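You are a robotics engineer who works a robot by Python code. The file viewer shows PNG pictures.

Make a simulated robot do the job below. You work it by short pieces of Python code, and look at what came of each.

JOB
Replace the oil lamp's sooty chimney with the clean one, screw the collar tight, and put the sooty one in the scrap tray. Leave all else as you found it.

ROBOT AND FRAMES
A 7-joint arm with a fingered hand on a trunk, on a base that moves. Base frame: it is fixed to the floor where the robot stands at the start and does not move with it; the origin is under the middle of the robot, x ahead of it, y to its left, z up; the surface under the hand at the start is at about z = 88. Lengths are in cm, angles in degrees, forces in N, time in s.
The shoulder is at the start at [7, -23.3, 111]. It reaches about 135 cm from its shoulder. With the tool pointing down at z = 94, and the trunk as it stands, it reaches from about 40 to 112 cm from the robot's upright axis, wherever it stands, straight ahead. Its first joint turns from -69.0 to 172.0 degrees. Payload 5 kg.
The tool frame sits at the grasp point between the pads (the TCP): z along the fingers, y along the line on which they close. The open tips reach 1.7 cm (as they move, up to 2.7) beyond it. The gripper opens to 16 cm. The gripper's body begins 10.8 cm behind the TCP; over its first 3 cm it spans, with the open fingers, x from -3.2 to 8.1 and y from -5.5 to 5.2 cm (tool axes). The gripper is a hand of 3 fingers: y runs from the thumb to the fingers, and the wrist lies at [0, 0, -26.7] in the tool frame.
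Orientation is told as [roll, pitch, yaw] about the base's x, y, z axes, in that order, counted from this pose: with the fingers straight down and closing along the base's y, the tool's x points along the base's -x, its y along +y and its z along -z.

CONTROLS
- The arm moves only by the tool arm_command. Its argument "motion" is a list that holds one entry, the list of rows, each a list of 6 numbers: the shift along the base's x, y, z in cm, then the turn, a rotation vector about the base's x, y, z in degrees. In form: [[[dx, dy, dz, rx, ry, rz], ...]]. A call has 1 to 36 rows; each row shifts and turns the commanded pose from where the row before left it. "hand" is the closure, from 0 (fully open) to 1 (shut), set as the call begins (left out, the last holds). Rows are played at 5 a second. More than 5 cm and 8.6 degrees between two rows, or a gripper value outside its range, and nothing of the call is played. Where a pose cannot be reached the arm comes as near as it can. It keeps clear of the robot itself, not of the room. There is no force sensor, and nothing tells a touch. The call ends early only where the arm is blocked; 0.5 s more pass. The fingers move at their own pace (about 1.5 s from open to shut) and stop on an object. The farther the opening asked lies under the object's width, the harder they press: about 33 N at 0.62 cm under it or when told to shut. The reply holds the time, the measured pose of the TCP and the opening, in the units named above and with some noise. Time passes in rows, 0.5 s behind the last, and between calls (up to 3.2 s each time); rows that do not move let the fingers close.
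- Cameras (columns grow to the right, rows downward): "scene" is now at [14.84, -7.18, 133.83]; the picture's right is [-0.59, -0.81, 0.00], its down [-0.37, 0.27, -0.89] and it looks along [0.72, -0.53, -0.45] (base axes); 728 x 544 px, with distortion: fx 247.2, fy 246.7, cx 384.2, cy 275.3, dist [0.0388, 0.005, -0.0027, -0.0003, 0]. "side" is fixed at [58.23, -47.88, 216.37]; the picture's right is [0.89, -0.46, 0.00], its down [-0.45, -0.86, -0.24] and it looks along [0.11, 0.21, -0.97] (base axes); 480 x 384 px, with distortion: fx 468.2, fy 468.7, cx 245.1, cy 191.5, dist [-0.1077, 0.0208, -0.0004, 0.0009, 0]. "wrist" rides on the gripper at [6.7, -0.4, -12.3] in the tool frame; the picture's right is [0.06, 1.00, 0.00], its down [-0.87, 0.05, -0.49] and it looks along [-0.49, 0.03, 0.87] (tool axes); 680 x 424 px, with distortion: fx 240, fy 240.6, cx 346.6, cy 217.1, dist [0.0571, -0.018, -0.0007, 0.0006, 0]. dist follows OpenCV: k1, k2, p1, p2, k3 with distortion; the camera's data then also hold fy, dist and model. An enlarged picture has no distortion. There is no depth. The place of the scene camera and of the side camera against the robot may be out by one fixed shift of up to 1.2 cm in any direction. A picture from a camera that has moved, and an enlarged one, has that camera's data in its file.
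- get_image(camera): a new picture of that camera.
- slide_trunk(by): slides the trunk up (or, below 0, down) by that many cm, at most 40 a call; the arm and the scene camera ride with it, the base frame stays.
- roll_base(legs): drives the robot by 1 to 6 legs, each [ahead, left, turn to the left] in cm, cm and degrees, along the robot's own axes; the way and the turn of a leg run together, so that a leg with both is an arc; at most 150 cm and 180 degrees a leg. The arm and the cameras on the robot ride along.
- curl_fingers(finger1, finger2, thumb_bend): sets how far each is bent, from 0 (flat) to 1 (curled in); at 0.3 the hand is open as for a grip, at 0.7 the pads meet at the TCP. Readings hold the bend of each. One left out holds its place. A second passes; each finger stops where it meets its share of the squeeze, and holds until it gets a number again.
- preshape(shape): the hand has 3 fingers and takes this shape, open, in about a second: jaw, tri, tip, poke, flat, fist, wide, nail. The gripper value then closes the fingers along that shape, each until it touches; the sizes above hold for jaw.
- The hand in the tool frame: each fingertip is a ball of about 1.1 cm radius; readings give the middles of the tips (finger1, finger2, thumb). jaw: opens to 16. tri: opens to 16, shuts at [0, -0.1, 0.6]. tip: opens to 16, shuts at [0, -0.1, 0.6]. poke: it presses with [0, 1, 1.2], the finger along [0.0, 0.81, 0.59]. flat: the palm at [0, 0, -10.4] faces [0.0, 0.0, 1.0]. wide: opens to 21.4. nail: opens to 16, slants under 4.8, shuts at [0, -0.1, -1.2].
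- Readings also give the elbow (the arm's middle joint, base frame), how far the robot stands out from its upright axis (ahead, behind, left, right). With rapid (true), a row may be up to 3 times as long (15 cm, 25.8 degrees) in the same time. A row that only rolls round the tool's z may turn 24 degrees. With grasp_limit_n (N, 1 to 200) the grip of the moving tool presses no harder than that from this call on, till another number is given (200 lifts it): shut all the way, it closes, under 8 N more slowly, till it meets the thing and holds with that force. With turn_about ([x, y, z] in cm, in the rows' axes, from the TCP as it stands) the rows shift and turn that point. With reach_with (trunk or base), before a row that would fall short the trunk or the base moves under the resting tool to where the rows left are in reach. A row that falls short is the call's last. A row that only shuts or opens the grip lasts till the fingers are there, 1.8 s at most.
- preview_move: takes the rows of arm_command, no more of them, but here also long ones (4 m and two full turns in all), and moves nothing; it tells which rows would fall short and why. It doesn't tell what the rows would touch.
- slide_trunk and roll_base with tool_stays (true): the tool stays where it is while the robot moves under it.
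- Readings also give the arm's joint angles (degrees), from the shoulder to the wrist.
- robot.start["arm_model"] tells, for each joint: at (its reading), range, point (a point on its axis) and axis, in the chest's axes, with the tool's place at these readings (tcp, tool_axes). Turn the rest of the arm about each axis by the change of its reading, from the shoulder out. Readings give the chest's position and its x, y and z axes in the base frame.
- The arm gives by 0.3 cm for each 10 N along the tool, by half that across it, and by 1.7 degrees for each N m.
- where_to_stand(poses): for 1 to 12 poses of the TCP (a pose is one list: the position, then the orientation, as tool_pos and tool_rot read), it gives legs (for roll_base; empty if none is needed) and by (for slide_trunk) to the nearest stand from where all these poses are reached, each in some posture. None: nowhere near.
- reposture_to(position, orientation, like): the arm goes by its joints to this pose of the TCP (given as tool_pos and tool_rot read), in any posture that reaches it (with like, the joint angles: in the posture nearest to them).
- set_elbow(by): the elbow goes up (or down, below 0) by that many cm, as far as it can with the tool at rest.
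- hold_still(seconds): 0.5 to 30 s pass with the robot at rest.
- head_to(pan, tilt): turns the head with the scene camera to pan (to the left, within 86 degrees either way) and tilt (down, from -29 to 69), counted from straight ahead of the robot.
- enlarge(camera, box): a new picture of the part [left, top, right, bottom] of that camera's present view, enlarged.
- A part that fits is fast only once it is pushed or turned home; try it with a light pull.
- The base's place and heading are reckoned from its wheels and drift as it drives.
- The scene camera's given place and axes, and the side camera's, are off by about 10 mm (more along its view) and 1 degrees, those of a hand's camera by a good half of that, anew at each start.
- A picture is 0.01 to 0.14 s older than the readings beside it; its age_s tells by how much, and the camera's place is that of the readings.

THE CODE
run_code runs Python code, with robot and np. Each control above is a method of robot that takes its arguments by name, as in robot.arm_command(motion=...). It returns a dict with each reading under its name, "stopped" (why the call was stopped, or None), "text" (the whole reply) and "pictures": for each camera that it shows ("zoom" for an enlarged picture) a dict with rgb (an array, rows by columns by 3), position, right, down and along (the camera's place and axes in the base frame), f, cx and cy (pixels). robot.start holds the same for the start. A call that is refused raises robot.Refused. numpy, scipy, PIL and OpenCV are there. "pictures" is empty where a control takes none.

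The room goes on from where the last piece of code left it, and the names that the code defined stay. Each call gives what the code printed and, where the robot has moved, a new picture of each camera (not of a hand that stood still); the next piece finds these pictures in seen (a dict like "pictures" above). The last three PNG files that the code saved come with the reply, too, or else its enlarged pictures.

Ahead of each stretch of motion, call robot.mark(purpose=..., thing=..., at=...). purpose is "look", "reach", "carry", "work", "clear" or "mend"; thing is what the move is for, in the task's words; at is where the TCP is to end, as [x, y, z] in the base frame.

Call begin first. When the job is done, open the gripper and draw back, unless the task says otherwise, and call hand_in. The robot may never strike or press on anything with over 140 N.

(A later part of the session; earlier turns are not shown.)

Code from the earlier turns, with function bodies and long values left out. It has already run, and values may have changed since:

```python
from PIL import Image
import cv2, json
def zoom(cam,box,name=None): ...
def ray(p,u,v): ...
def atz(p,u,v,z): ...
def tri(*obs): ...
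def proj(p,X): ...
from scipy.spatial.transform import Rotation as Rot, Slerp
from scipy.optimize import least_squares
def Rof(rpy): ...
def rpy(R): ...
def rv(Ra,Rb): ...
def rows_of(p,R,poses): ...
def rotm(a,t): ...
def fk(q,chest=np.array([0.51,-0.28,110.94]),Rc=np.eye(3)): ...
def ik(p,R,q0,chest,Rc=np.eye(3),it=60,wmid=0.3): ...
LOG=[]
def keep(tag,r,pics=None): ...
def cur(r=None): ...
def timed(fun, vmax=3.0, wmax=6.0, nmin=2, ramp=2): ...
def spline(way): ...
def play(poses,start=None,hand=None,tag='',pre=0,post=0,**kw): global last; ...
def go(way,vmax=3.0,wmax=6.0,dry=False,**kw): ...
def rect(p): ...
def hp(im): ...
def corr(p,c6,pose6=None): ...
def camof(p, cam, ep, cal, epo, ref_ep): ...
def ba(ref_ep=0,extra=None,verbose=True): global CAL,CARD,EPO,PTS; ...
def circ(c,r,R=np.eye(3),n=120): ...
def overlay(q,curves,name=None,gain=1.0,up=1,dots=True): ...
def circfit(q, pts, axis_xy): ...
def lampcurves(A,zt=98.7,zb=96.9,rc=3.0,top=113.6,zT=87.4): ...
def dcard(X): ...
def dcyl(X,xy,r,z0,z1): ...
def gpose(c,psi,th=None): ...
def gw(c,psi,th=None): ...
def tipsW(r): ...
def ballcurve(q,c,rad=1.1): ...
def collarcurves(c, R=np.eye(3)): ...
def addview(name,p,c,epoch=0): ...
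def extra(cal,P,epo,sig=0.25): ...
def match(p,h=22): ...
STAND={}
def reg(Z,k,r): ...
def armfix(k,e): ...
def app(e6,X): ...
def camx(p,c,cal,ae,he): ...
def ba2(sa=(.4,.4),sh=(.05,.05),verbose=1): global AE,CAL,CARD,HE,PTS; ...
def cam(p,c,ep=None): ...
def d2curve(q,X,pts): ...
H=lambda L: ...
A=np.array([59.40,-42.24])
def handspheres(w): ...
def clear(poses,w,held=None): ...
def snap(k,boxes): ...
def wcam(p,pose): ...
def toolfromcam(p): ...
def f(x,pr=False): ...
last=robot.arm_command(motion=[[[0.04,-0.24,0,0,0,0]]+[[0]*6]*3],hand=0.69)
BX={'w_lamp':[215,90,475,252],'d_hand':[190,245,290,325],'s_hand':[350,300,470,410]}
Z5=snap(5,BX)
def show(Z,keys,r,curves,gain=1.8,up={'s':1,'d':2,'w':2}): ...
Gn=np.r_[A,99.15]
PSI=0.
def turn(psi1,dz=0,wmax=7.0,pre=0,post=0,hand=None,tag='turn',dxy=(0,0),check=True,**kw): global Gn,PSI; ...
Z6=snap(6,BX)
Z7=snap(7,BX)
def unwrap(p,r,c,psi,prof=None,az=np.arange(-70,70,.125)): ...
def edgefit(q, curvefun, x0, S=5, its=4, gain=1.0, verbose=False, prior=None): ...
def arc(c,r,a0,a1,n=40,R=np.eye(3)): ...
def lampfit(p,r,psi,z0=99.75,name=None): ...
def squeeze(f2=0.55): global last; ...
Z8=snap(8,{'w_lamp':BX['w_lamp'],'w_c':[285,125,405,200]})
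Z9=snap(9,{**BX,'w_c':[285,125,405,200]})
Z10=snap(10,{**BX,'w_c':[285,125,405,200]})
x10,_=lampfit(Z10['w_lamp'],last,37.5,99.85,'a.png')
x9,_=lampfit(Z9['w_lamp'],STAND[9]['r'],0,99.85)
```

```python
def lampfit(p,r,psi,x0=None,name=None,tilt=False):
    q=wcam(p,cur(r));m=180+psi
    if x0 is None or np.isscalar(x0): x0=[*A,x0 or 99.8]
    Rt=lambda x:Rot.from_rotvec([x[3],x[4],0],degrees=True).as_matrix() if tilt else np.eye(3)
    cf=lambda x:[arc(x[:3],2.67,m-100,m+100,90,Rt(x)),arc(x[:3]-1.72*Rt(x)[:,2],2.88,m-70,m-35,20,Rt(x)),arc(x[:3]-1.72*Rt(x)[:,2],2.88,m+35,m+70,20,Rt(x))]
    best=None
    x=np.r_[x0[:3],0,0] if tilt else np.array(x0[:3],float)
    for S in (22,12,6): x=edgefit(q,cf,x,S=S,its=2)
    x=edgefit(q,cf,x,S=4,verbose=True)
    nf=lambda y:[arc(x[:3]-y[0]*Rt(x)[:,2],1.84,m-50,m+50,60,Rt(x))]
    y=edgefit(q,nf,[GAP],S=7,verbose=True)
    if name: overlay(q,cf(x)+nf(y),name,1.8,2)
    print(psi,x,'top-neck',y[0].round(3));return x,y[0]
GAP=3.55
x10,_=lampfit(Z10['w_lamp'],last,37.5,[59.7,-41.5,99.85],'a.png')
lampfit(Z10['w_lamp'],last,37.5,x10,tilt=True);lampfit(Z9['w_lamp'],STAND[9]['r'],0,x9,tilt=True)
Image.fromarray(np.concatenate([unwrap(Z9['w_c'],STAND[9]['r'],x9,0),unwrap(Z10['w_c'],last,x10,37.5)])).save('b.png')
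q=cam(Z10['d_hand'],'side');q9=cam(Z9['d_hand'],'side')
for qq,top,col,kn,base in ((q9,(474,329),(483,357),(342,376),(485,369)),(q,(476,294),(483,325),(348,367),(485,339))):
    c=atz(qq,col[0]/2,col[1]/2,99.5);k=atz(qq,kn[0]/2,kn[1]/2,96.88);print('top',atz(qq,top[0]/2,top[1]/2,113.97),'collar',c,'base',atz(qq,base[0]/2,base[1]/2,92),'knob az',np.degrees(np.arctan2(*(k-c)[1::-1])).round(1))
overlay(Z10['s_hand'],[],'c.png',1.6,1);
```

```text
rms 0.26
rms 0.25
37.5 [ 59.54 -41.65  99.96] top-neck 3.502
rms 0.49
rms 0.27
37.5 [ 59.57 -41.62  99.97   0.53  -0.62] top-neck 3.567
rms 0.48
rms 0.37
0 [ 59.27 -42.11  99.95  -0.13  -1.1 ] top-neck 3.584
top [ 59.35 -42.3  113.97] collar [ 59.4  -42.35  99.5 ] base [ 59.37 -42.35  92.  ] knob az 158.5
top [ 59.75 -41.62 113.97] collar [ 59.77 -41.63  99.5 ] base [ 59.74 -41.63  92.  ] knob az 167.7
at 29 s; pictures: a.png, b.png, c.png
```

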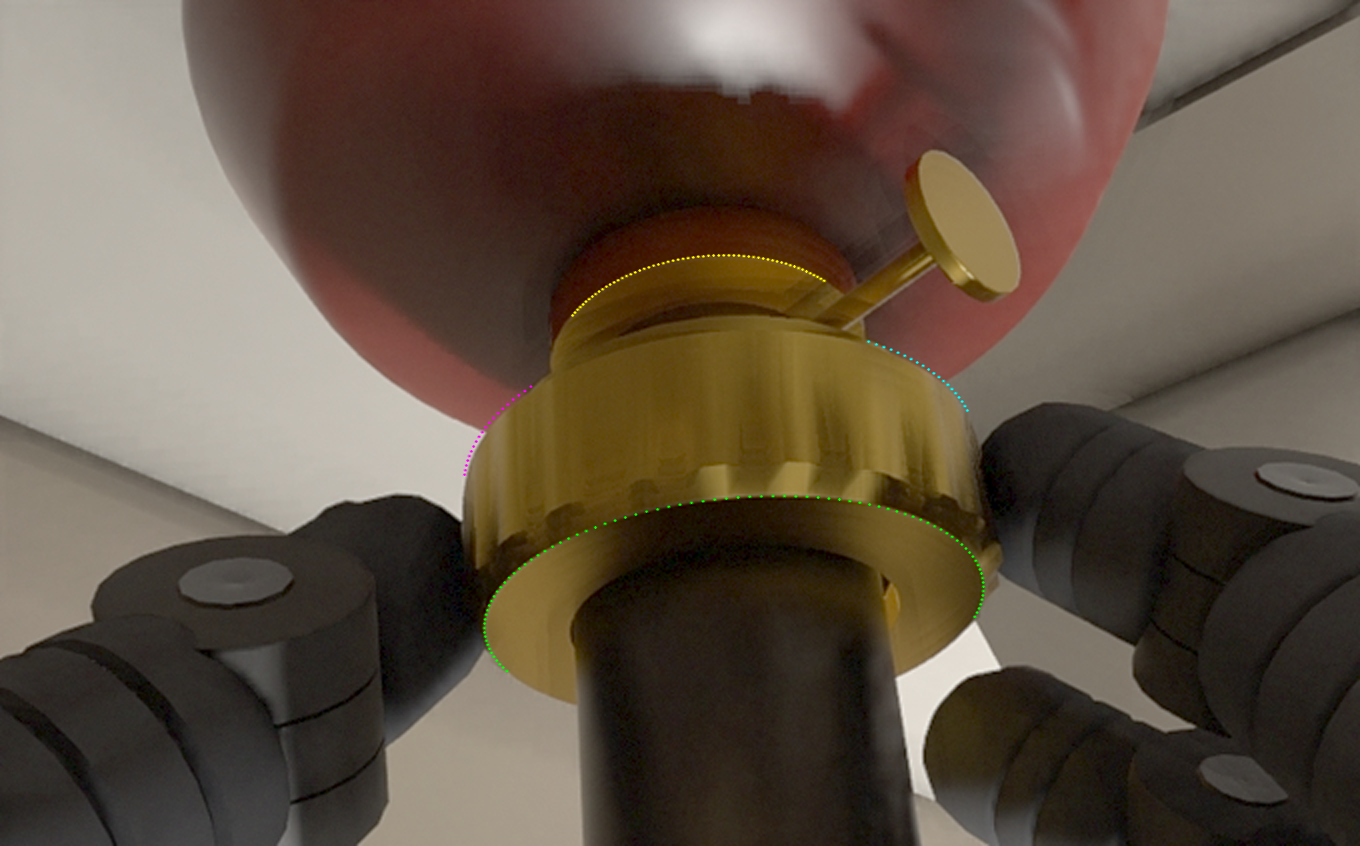

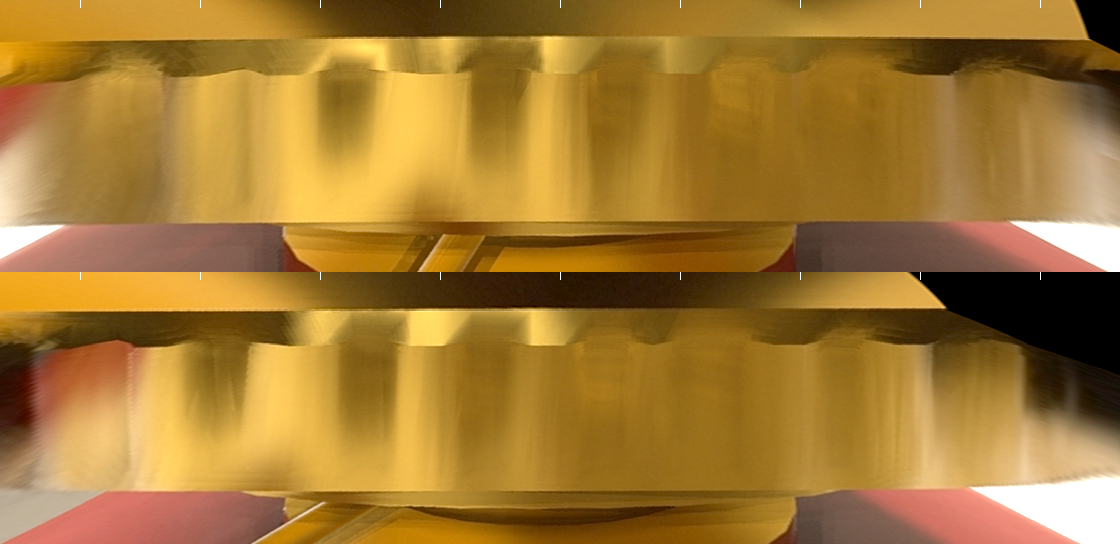

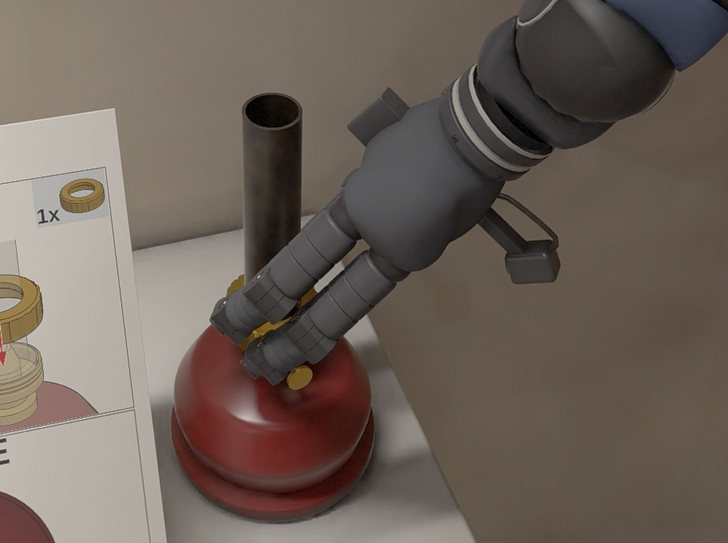

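```python
def knurl(p,r,c,psi,shift=0):
    prof=[(2.67+t*.21,-t*.2) for t in np.arange(-.3,1,.015)]+[(2.88,-z) for z in np.arange(.2,.55,.004)]
    im=unwrap(p,r,c,psi,prof,az=np.arange(-70,70,.11)+shift);im[:8]=im[8]
    g=cv2.cvtColor(im,cv2.COLOR_RGB2GRAY)
    return cv2.createCLAHE(4,(12,1)).apply(g)
x7,_=lampfit(Z7['w_lamp'],STAND[7]['r'],107.5,[59.44,-42.33,99.91]);x8,_=lampfit(Z8['w_lamp'],STAND[8]['r'],0,[59.3,-42.1,99.9])
Image.fromarray(np.concatenate([knurl(Z8['w_c'],STAND[8]['r'],x8,0),knurl(Z9['w_c'],STAND[9]['r'],x9,0),knurl(Z10['w_c'],last,x10,37.5),knurl(Z7['w_c'],STAND[7]['r'],x7,107.5)])).save('a.png')
Z10['d_c']=zoom('side',[220,263,260,295]);overlay(Z10['d_c'],[],'b.png',1.3,2);
```

```text
rms 0.4
rms 0.25
107.5 [ 59.45 -42.4   99.95] top-neck 3.509
rms 0.3
rms 0.24
0 [ 59.19 -42.1   99.99] top-neck 3.513
at 29 s; pictures: a.png, b.png
```

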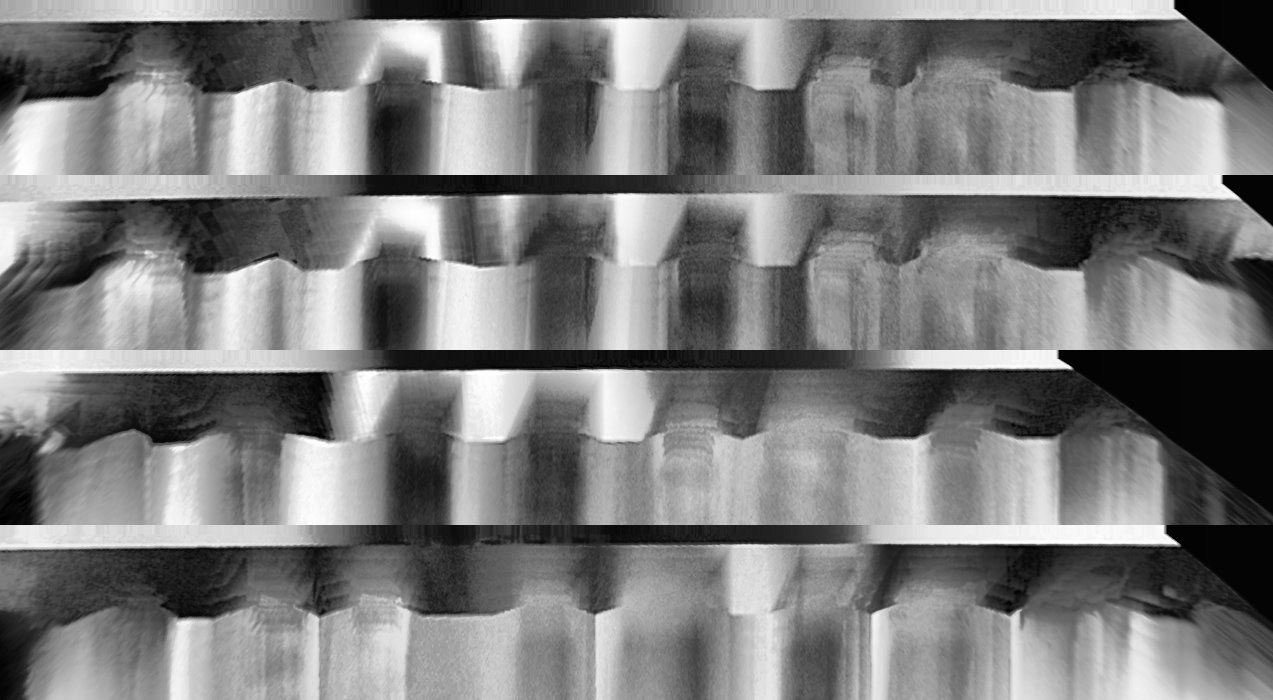

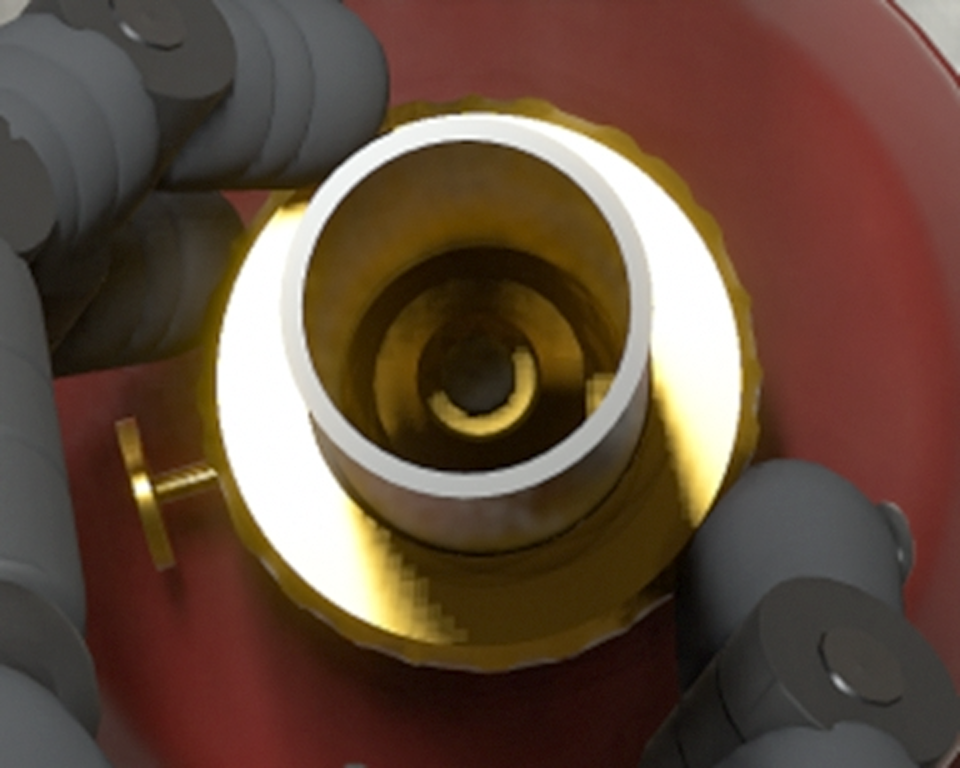

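```python
def spin(c,dpsi,dz=0,wmax=6.5,dxy=(0,0),hand=None,pre=0,post=0,tag='spin',**kw):
    # turn the hand about the upright line through c (given in the readings' frame)
    global PSI
    p,R=cur();c=np.array([c[0],c[1],p[2]]);d=np.r_[dxy,dz]
    def f(s):
        Q=Rot.from_euler('z',dpsi*s,degrees=True).as_matrix();return c+Q@(p-c)+d*s,Q@R
    ps=timed(f,3,wmax)
    pv=robot.preview_move(motion=[rows_of(p,R,ps)]);assert 'every row' in pv['text'],pv['text']
    r=play(ps,hand=hand,tag=tag,pre=pre,post=post,**kw);PSI+=dpsi
    T=tipsW(r);print('  psi',PSI,'tips',r['fingertips'],'pinch',(T[0]+T[2])/2,'sep',np.linalg.norm(T[0]-T[2]).round(2))
    return r
BX={'w_lamp':[215,90,475,252],'w_c':[285,125,415,206],'d_c':[214,258,266,300],'s_hand':[350,300,470,410]}
KN=[]
def inspect(k,x0,ref=None,tilt=False):
    Z=snap(k,BX);x,g=lampfit(Z['w_lamp'],last,PSI,x0,'a.png',tilt=tilt)
    KN.append(knurl(Z['w_c'],last,x,PSI));Image.fromarray(np.concatenate(KN[-3:])).save('b.png')
    q=cam(Z['d_c'],'side');overlay(q,[arc([x[0],x[1],96.88],3.8,120,200,9),circ(x[:3],2.67)],'c.png',1.3,2)
    return Z,x
KN.append(knurl(Z10['w_c'],last,x10,37.5))
robot.mark(purpose='work',thing='collar',at=[59.7,-42.1,100.0])
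spin([59.6,-41.66],33,dz=-0.08,wmax=4.5)
Z11,x11=inspect(11,x10)
```

```text
spin t 31.3 pos [60.12, -41.88, 100.09] rot [7.3, -36.8, 57.2] w 5.94 bend [0.54, 0.55, 0.64] q [110.3, 87.8, -115.3, 121.1, -54.2, 19.2, -22.0] stopped None
  psi 70.5 tips [[1.47, 4.18, 0.95], [-1.53, 4.07, 0.6], [-0.07, -3.18, 0.76]] pinch [ 59.56 -41.63  99.04] sep 7.52
rms 0.5
rms 0.21
70.5 [ 59.58 -41.46  99.95] top-neck 3.554
at 31 s; pictures: scene, wrist, side, a.png, b.png, c.png
```

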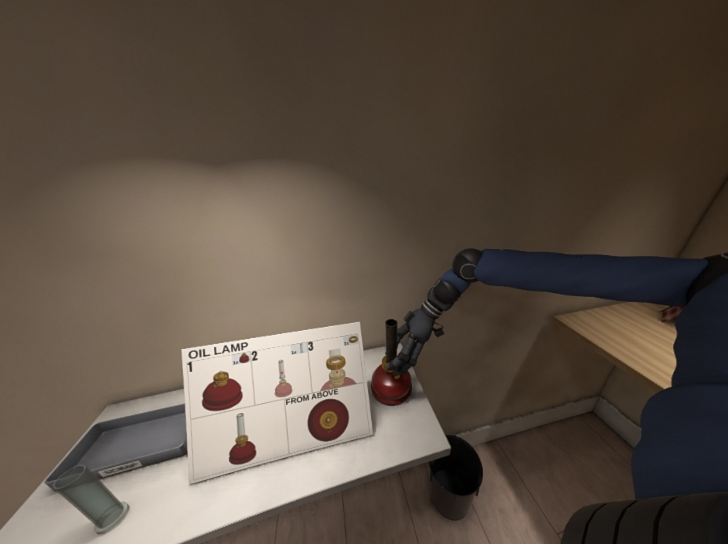

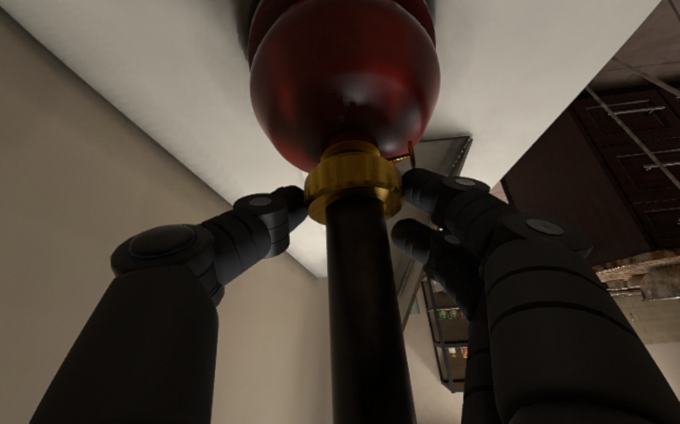

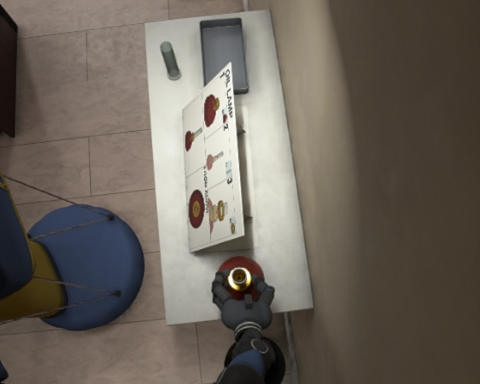

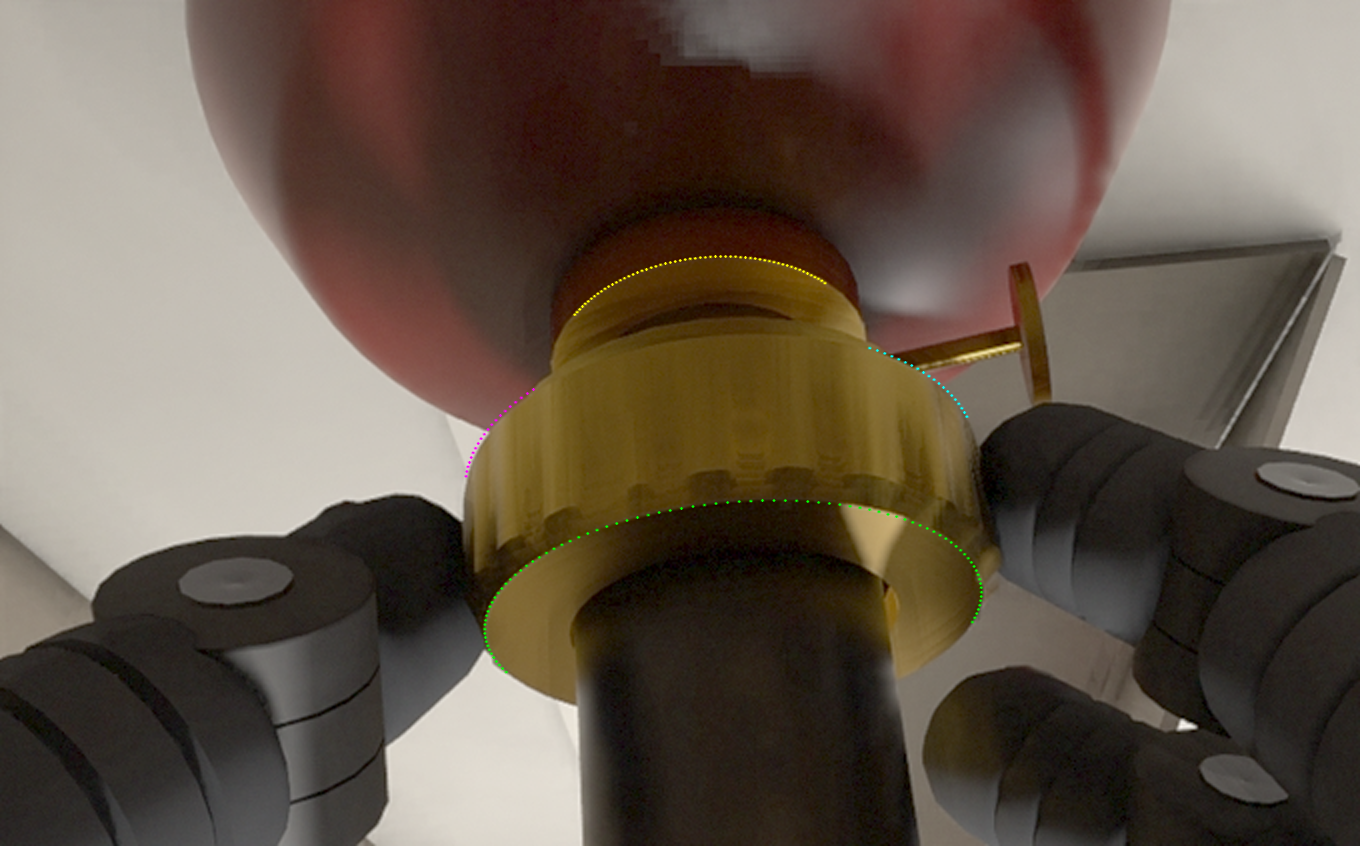

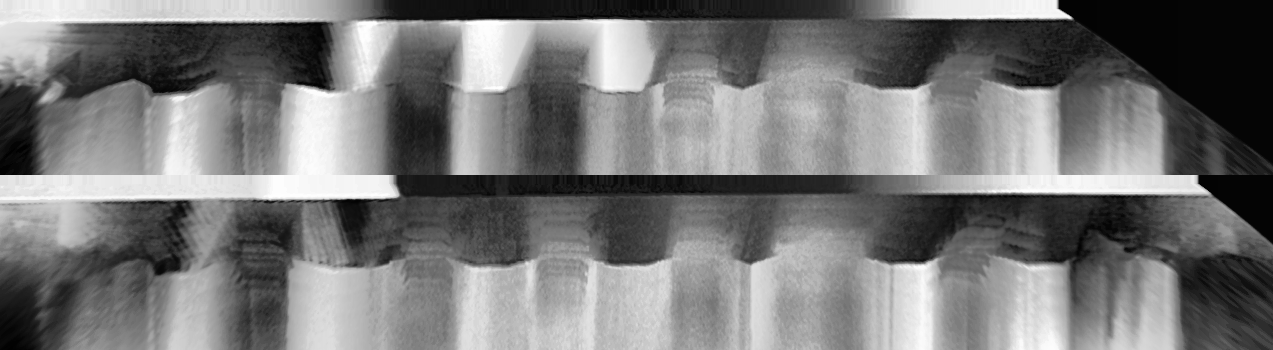

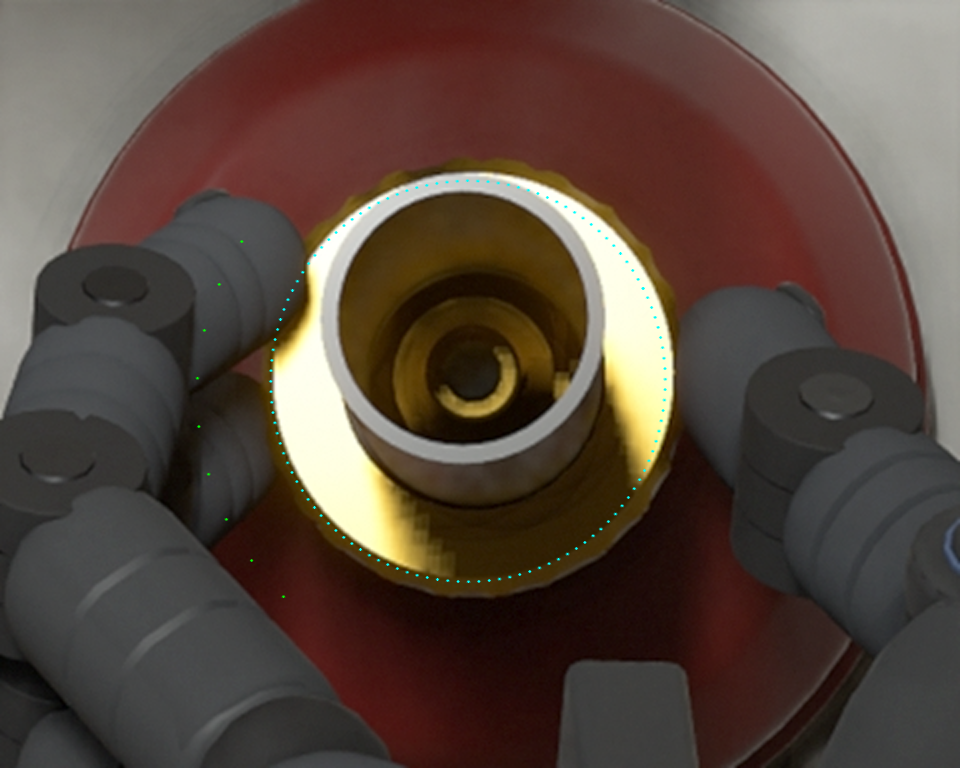

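```python
def knobaz(p,r,c,u,v,dz=-2.9):
    k=atz(wcam(p,cur(r)),u,v,c[2]+dz);return np.degrees(np.arctan2(k[1]-c[1],k[0]-c[0])).round(1),np.linalg.norm(k[:2]-c[:2]).round(2)
a0=knobaz(Z9['w_lamp'],STAND[9]['r'],x9,805/2,112/2);a1=knobaz(Z10['w_lamp'],STAND[10]['r'],x10,968/2,222/2);a2=knobaz(Z11['w_lamp'],last,x11,1038/2,337/2);print(a0,a1,a2)
if abs(a2[0]-a1[0])<6:
    spin([59.6,-41.58],39,dz=0.06,wmax=6.5)
    Z12,x12=inspect(12,x11)
```

```text
(np.float64(159.2), np.float64(3.74)) (np.float64(168.9), np.float64(3.72)) (np.float64(169.6), np.float64(3.77))
spin t 33.3 pos [60.29, -41.44, 100.05] rot [7.6, -36.6, 95.9] w 5.89 bend [0.55, 0.55, 0.63] q [116.6, 72.3, -125.5, 107.8, -66.2, 39.8, -60.3] stopped None
  psi 109.5 tips [[1.48, 4.0, 1.01], [-1.53, 4.07, 0.6], [-0.02, -3.19, 0.77]] pinch [ 59.78 -41.58  98.95] sep 7.35
rms 0.35
rms 0.25
109.5 [ 59.75 -41.53  99.96] top-neck 3.568
at 33 s; pictures: scene, wrist, side, a.png, b.png, c.png
```

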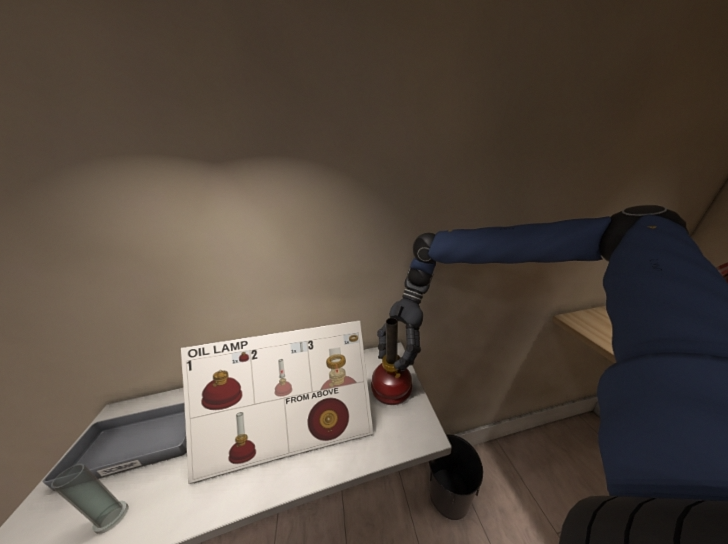

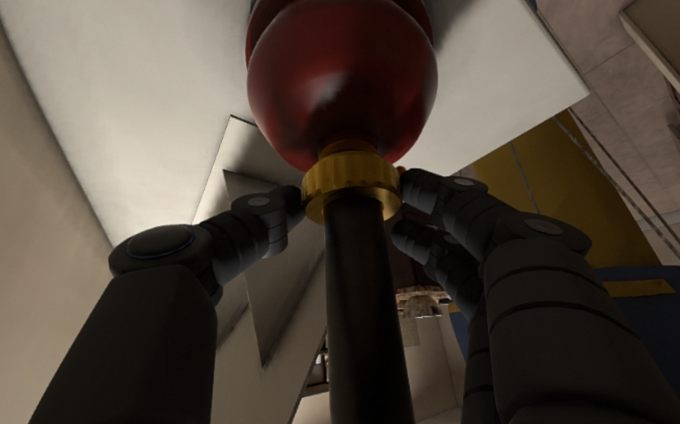

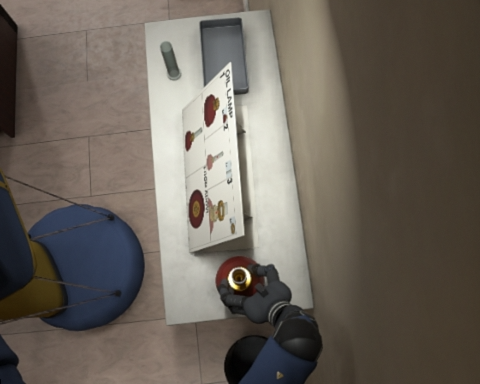

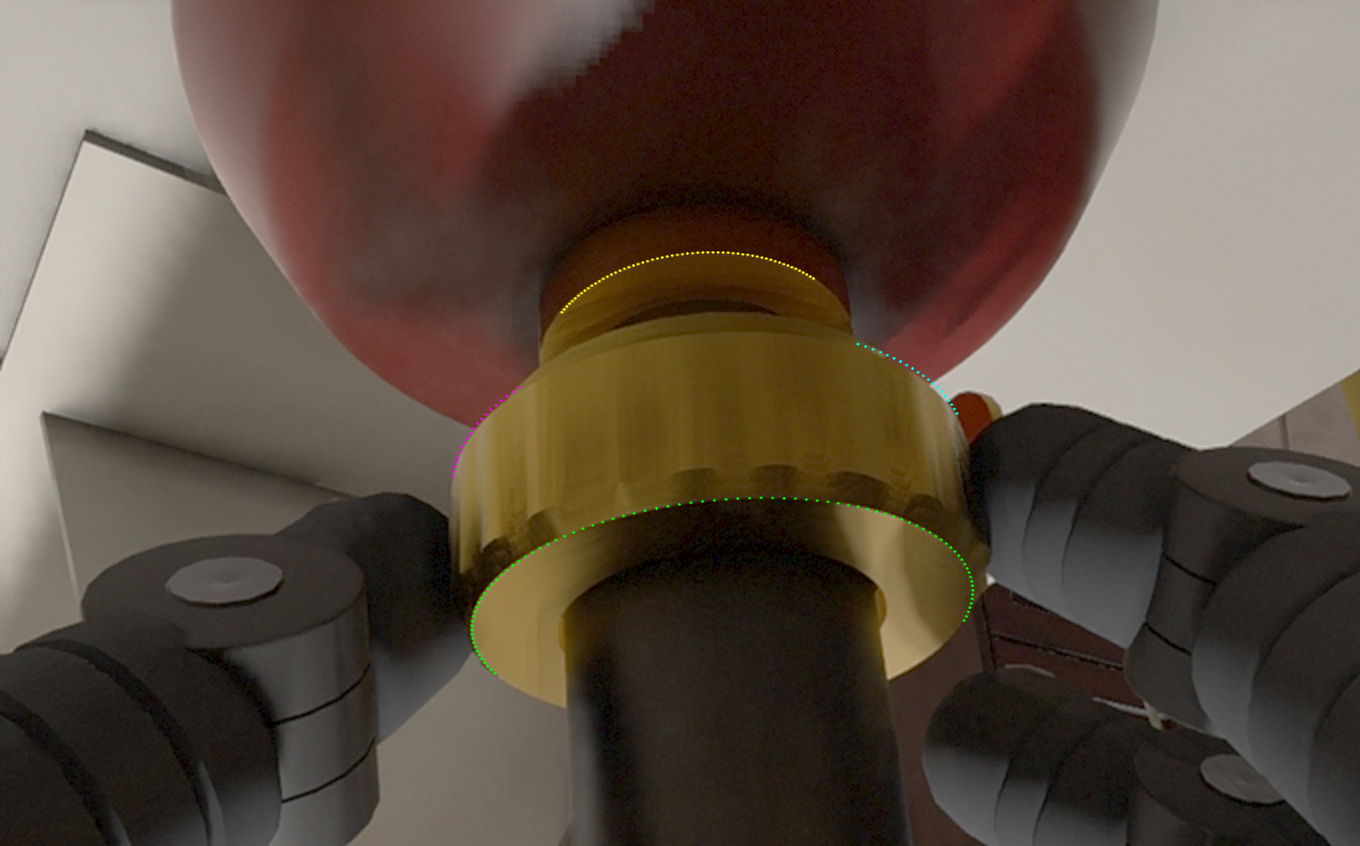

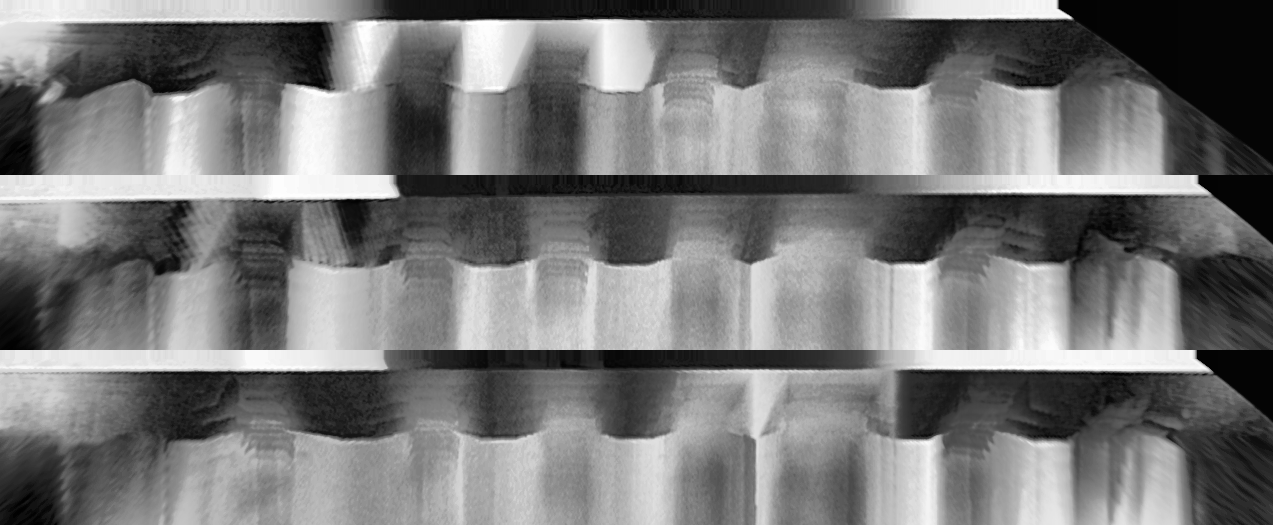

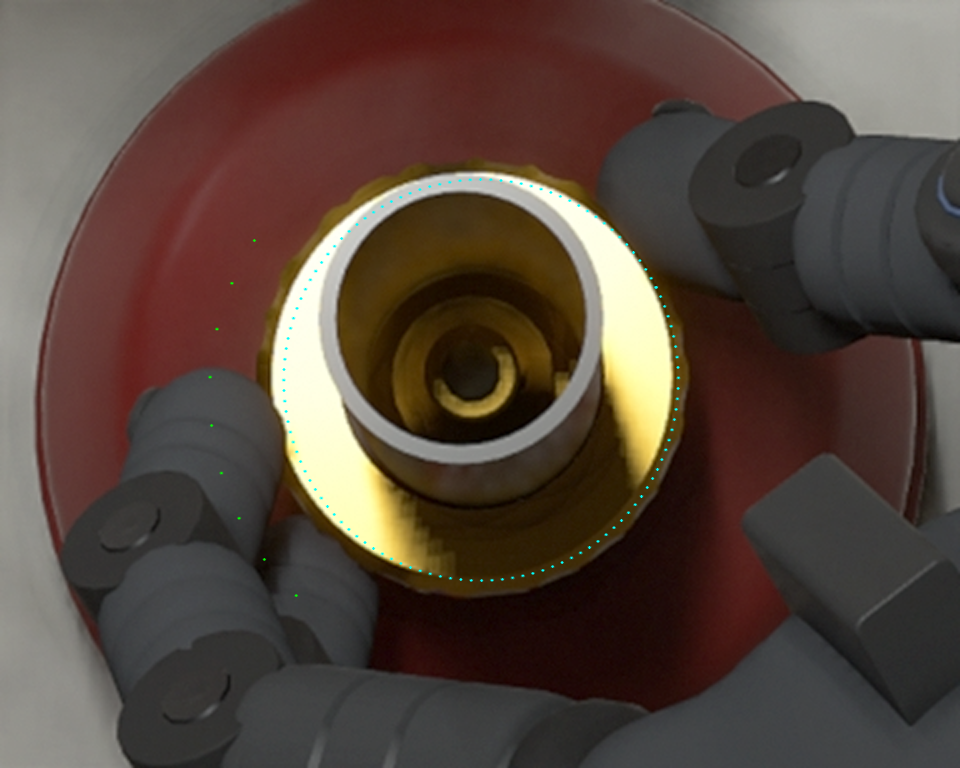

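```python
pv=robot.preview_move(motion=[[[0]*6]]);Tp=np.array(pv['fingertips at the last pose, as now bent (base frame)'])
Rc=gpose([0,0,0],109.5)[1];pc=(Tp-np.array(last['fingertips'])@Rc.T).mean(0);print('commanded',pc,rpy(Rc),'read',last['tool_pos'],last['tool_rot'])
CMD=(pc,Rc)
def run(poses,hand=None,tag='',pre=0,post=0,check=True,**kw):
    global CMD
    if check:
        pv=robot.preview_move(motion=[rows_of(*CMD,poses)]);assert 'every row' in pv['text'],pv['text']
    r=play(poses,start=CMD,hand=hand,tag=tag,pre=pre,post=post,**kw)
    CMD=(np.array(poses[-1][0]),poses[-1][1]);p,R=cur(r);LOG[-1]['cmd']=CMD
    print('   read-cmd',p-CMD[0],rv(CMD[1],R),'' if 'out of reach' not in r['text'] and not r['stopped'] else r['text'])
    return r
def blend(f):
    # start f(0) at CMD, fading the difference out over the first third
    p0,R0_=f(0);dp=CMD[0]-p0;dr=rv(R0_,CMD[1])
    def g(s):
        p,R=f(s);k=max(0,1-3*s);k=k*k*(3-2*k);return p+dp*k,Rot.from_rotvec(dr*k,degrees=True).as_matrix()@R
    return g
DEL=13.0;MP=np.array([0.72,0.28,0.8]);A=np.array([59.67,-41.57]);TOP=99.95
def stroke(psi0,psi1,z0,z1,wmax=7.5,**kw):
    global PSI
    ps=timed(blend(lambda s:gpose([*A,z0+(z1-z0)*s],psi0+(psi1-psi0)*s)),3,wmax);r=run(ps,**kw);PSI=psi1;return r
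for a in (0,5,10,110): print(a,clear([gpose([*A,TOP-.65],a)],7.2))
```

```text
commanded [ 60.05 -41.6   99.94] [  8.04 -36.24  96.07] read [60.29, -41.44, 100.05] [7.6, -36.6, 95.9]
0 {'card': (1.8, 0), 'wall': (17.1, 0), 'chim': (1.7, 0), 'collar': (0.5, 0), 'body': (2.8, 0), 'knob': (4.2, 0), 'clean': (55.6, 0), 'table': (9.8, 0)}
5 {'card': (1.9, 0), 'wall': (16.7, 0), 'chim': (1.7, 0), 'collar': (0.5, 0), 'body': (2.8, 0), 'knob': (4.0, 0), 'clean': (56.0, 0), 'table': (9.8, 0)}
10 {'card': (2.1, 0), 'wall': (16.3, 0), 'chim': (1.7, 0), 'collar': (0.5, 0), 'body': (2.8, 0), 'knob': (3.7, 0), 'clean': (56.1, 0), 'table': (9.8, 0)}
110 {'card': (8.0, 0), 'wall': (3.2, 0), 'chim': (1.7, 0), 'collar': (0.5, 0), 'body': (2.8, 0), 'knob': (1.6, 0), 'clean': (59.8, 0), 'table': (9.8, 0)}
at 33 s; pictures: scene, wrist, side
```

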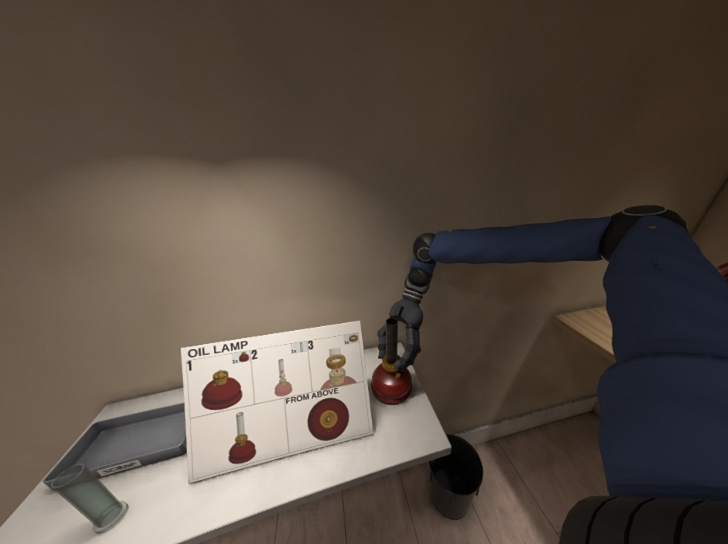

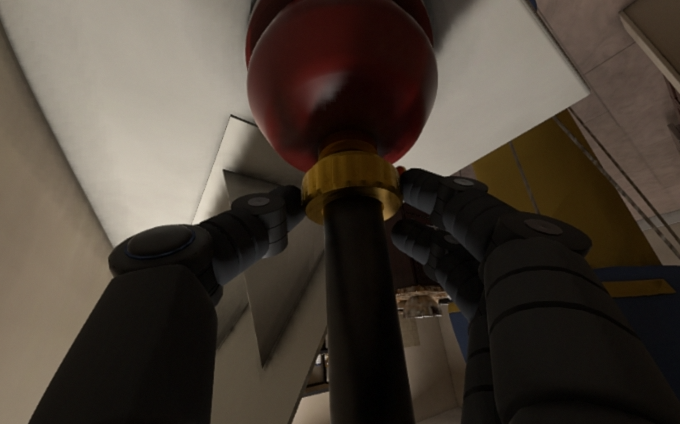

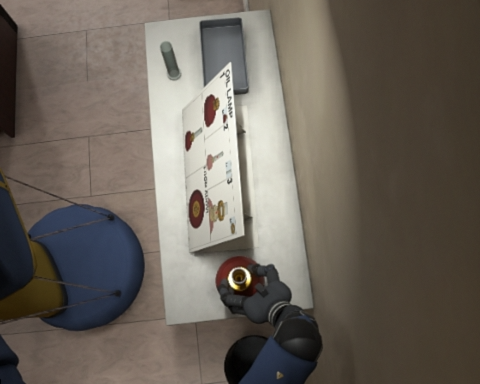

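```python
robot.mark(purpose='work',thing='collar',at=list(map(float,gpose([*A,TOP-.5],110)[0])))
stroke(109.5,0,TOP-.7,TOP-.7,wmax=8.2,hand=0.545,pre=2,tag='back')
Z13=snap(13,{'w_lamp':BX['w_lamp']});x13,_=lampfit(Z13['w_lamp'],last,0,[*A,TOP])
squeeze()
Z14,x14=inspect(14,x13)
```

```text
back t 38.8 pos [59.75, -42.04, 100.39] rot [9.3, -36.2, -16.2] w 7.39 bend [0.52, 0.52, 0.51] q [115.1, 82.9, -120.8, 142.8, -62.5, -34.4, 64.7] stopped None
   read-cmd [ 0.05 -0.04  0.12] [-0.33 -0.21 -0.27] 
rms 0.51
rms 0.24
0 [ 59.52 -41.37 100.06] top-neck 3.583
squeeze t 39.9 [0.53, 0.55, 0.65] [[1.52, 4.32, 1.04], [-1.44, 4.17, 0.65], [0.0, -3.0, 0.78]] w 5.9 pinch [ 59.62 -41.43  99.3 ] z [ 99.22 101.26  99.38] sep 7.48 None
rms 0.29
rms 0.27
0 [ 59.56 -41.4   99.87] top-neck 3.605
at 40 s; pictures: scene, wrist, side, a.png, b.png, c.png
```

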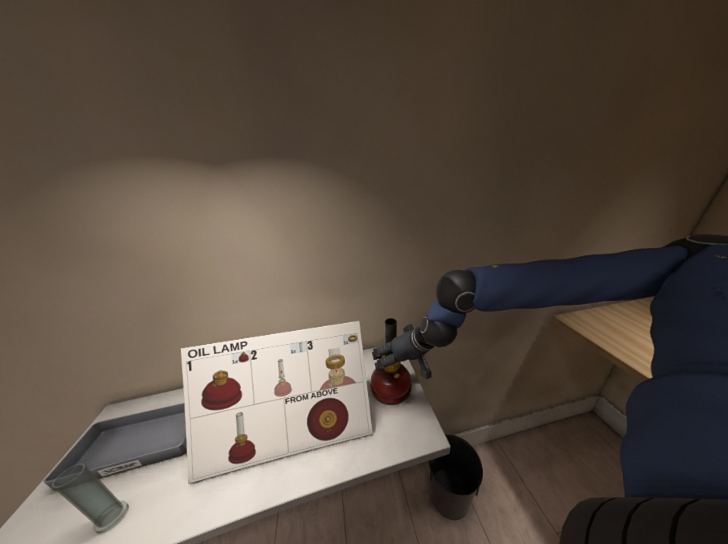

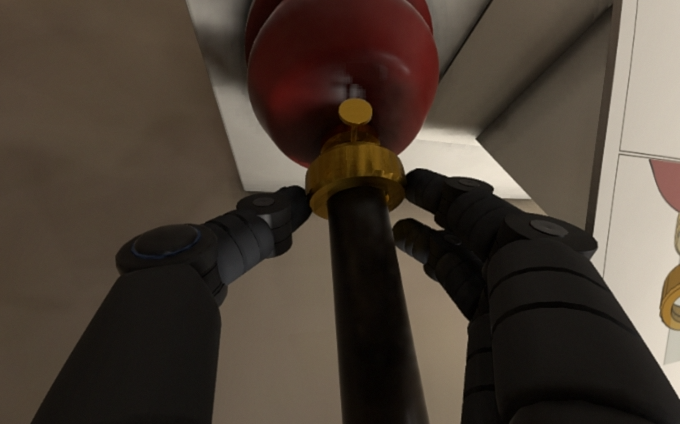

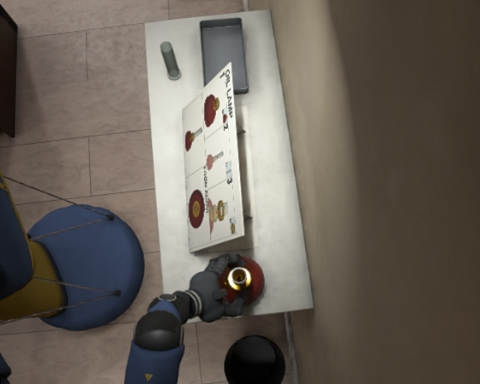

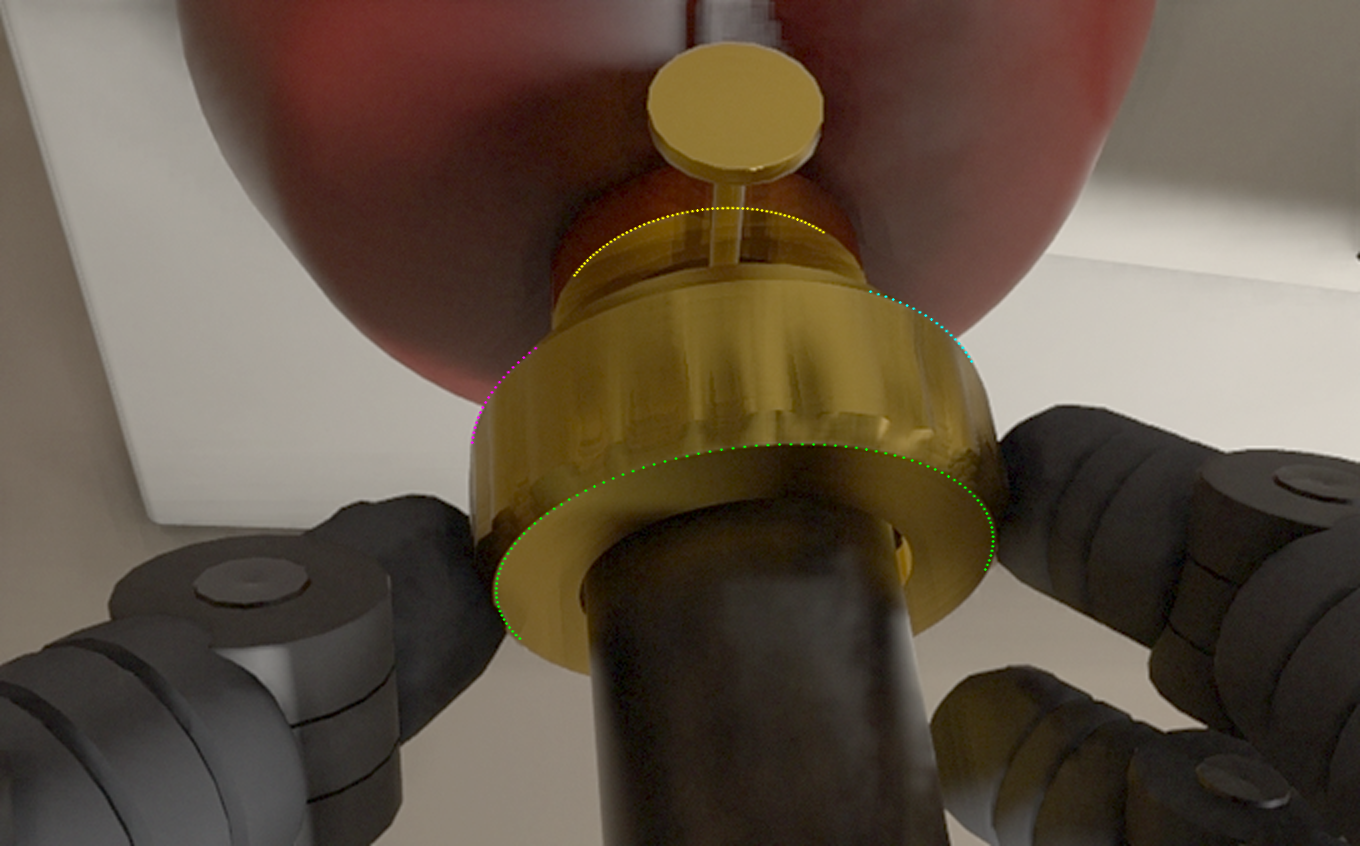

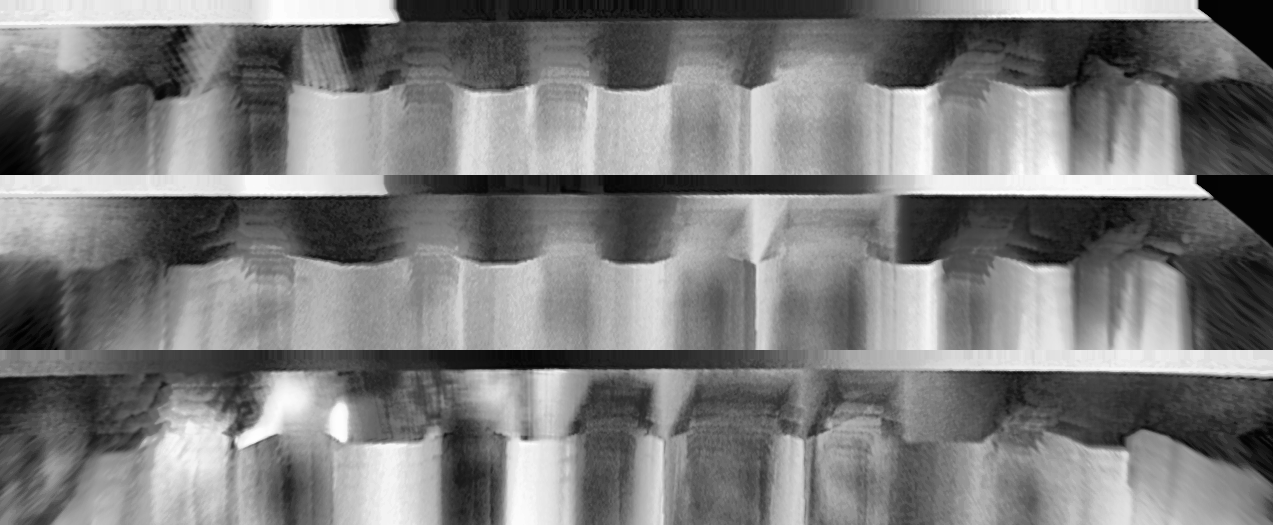

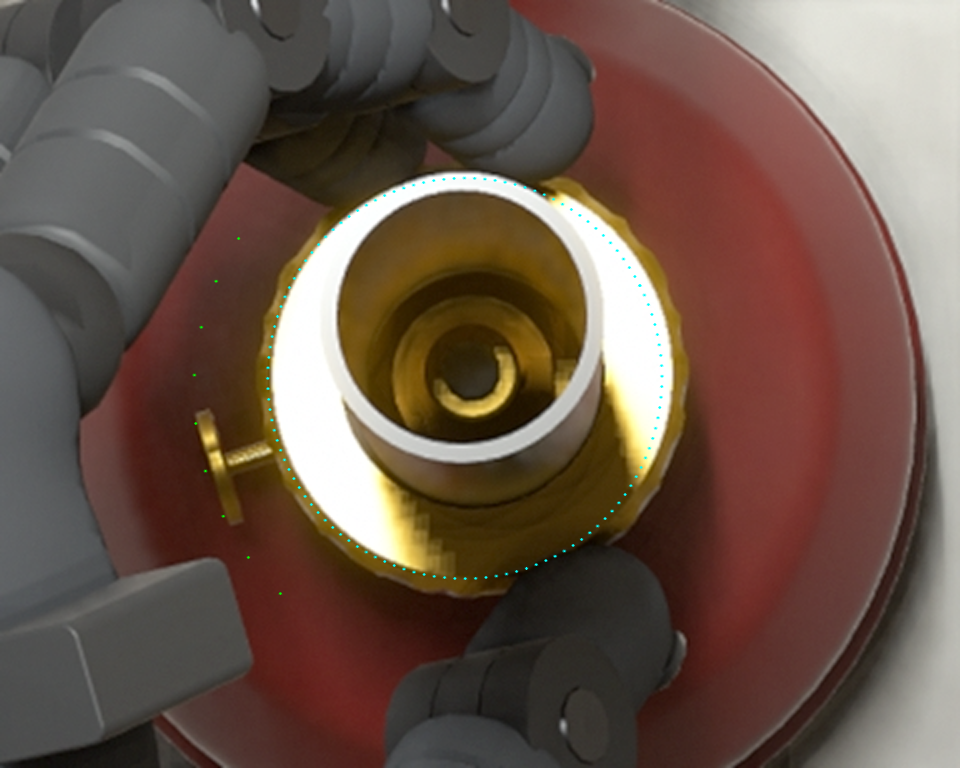

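```python
stroke(0,110,TOP-.7,TOP-.7+.2,wmax=7,tag='unscrew2');print(last['fingertips'])
Z15,x15=inspect(15,[*A,TOP+.1])
```

```text
unscrew2 t 43.9 pos [60.08, -40.96, 100.56] rot [9.0, -36.7, 94.1] w 5.91 bend [0.53, 0.55, 0.65] q [115.8, 72.3, -124.3, 108.0, -66.8, 40.1, -58.7] stopped None
   read-cmd [0.01 0.43 0.09] [ 0.83 -0.44 -0.14] 
[[1.5, 4.18, 0.99], [-1.44, 4.17, 0.65], [-0.02, -2.99, 0.89]]
rms 0.34
rms 0.52
110 [ 59.3  -41.16 100.11] top-neck 3.604
at 44 s; pictures: scene, wrist, side, a.png, b.png, c.png
```

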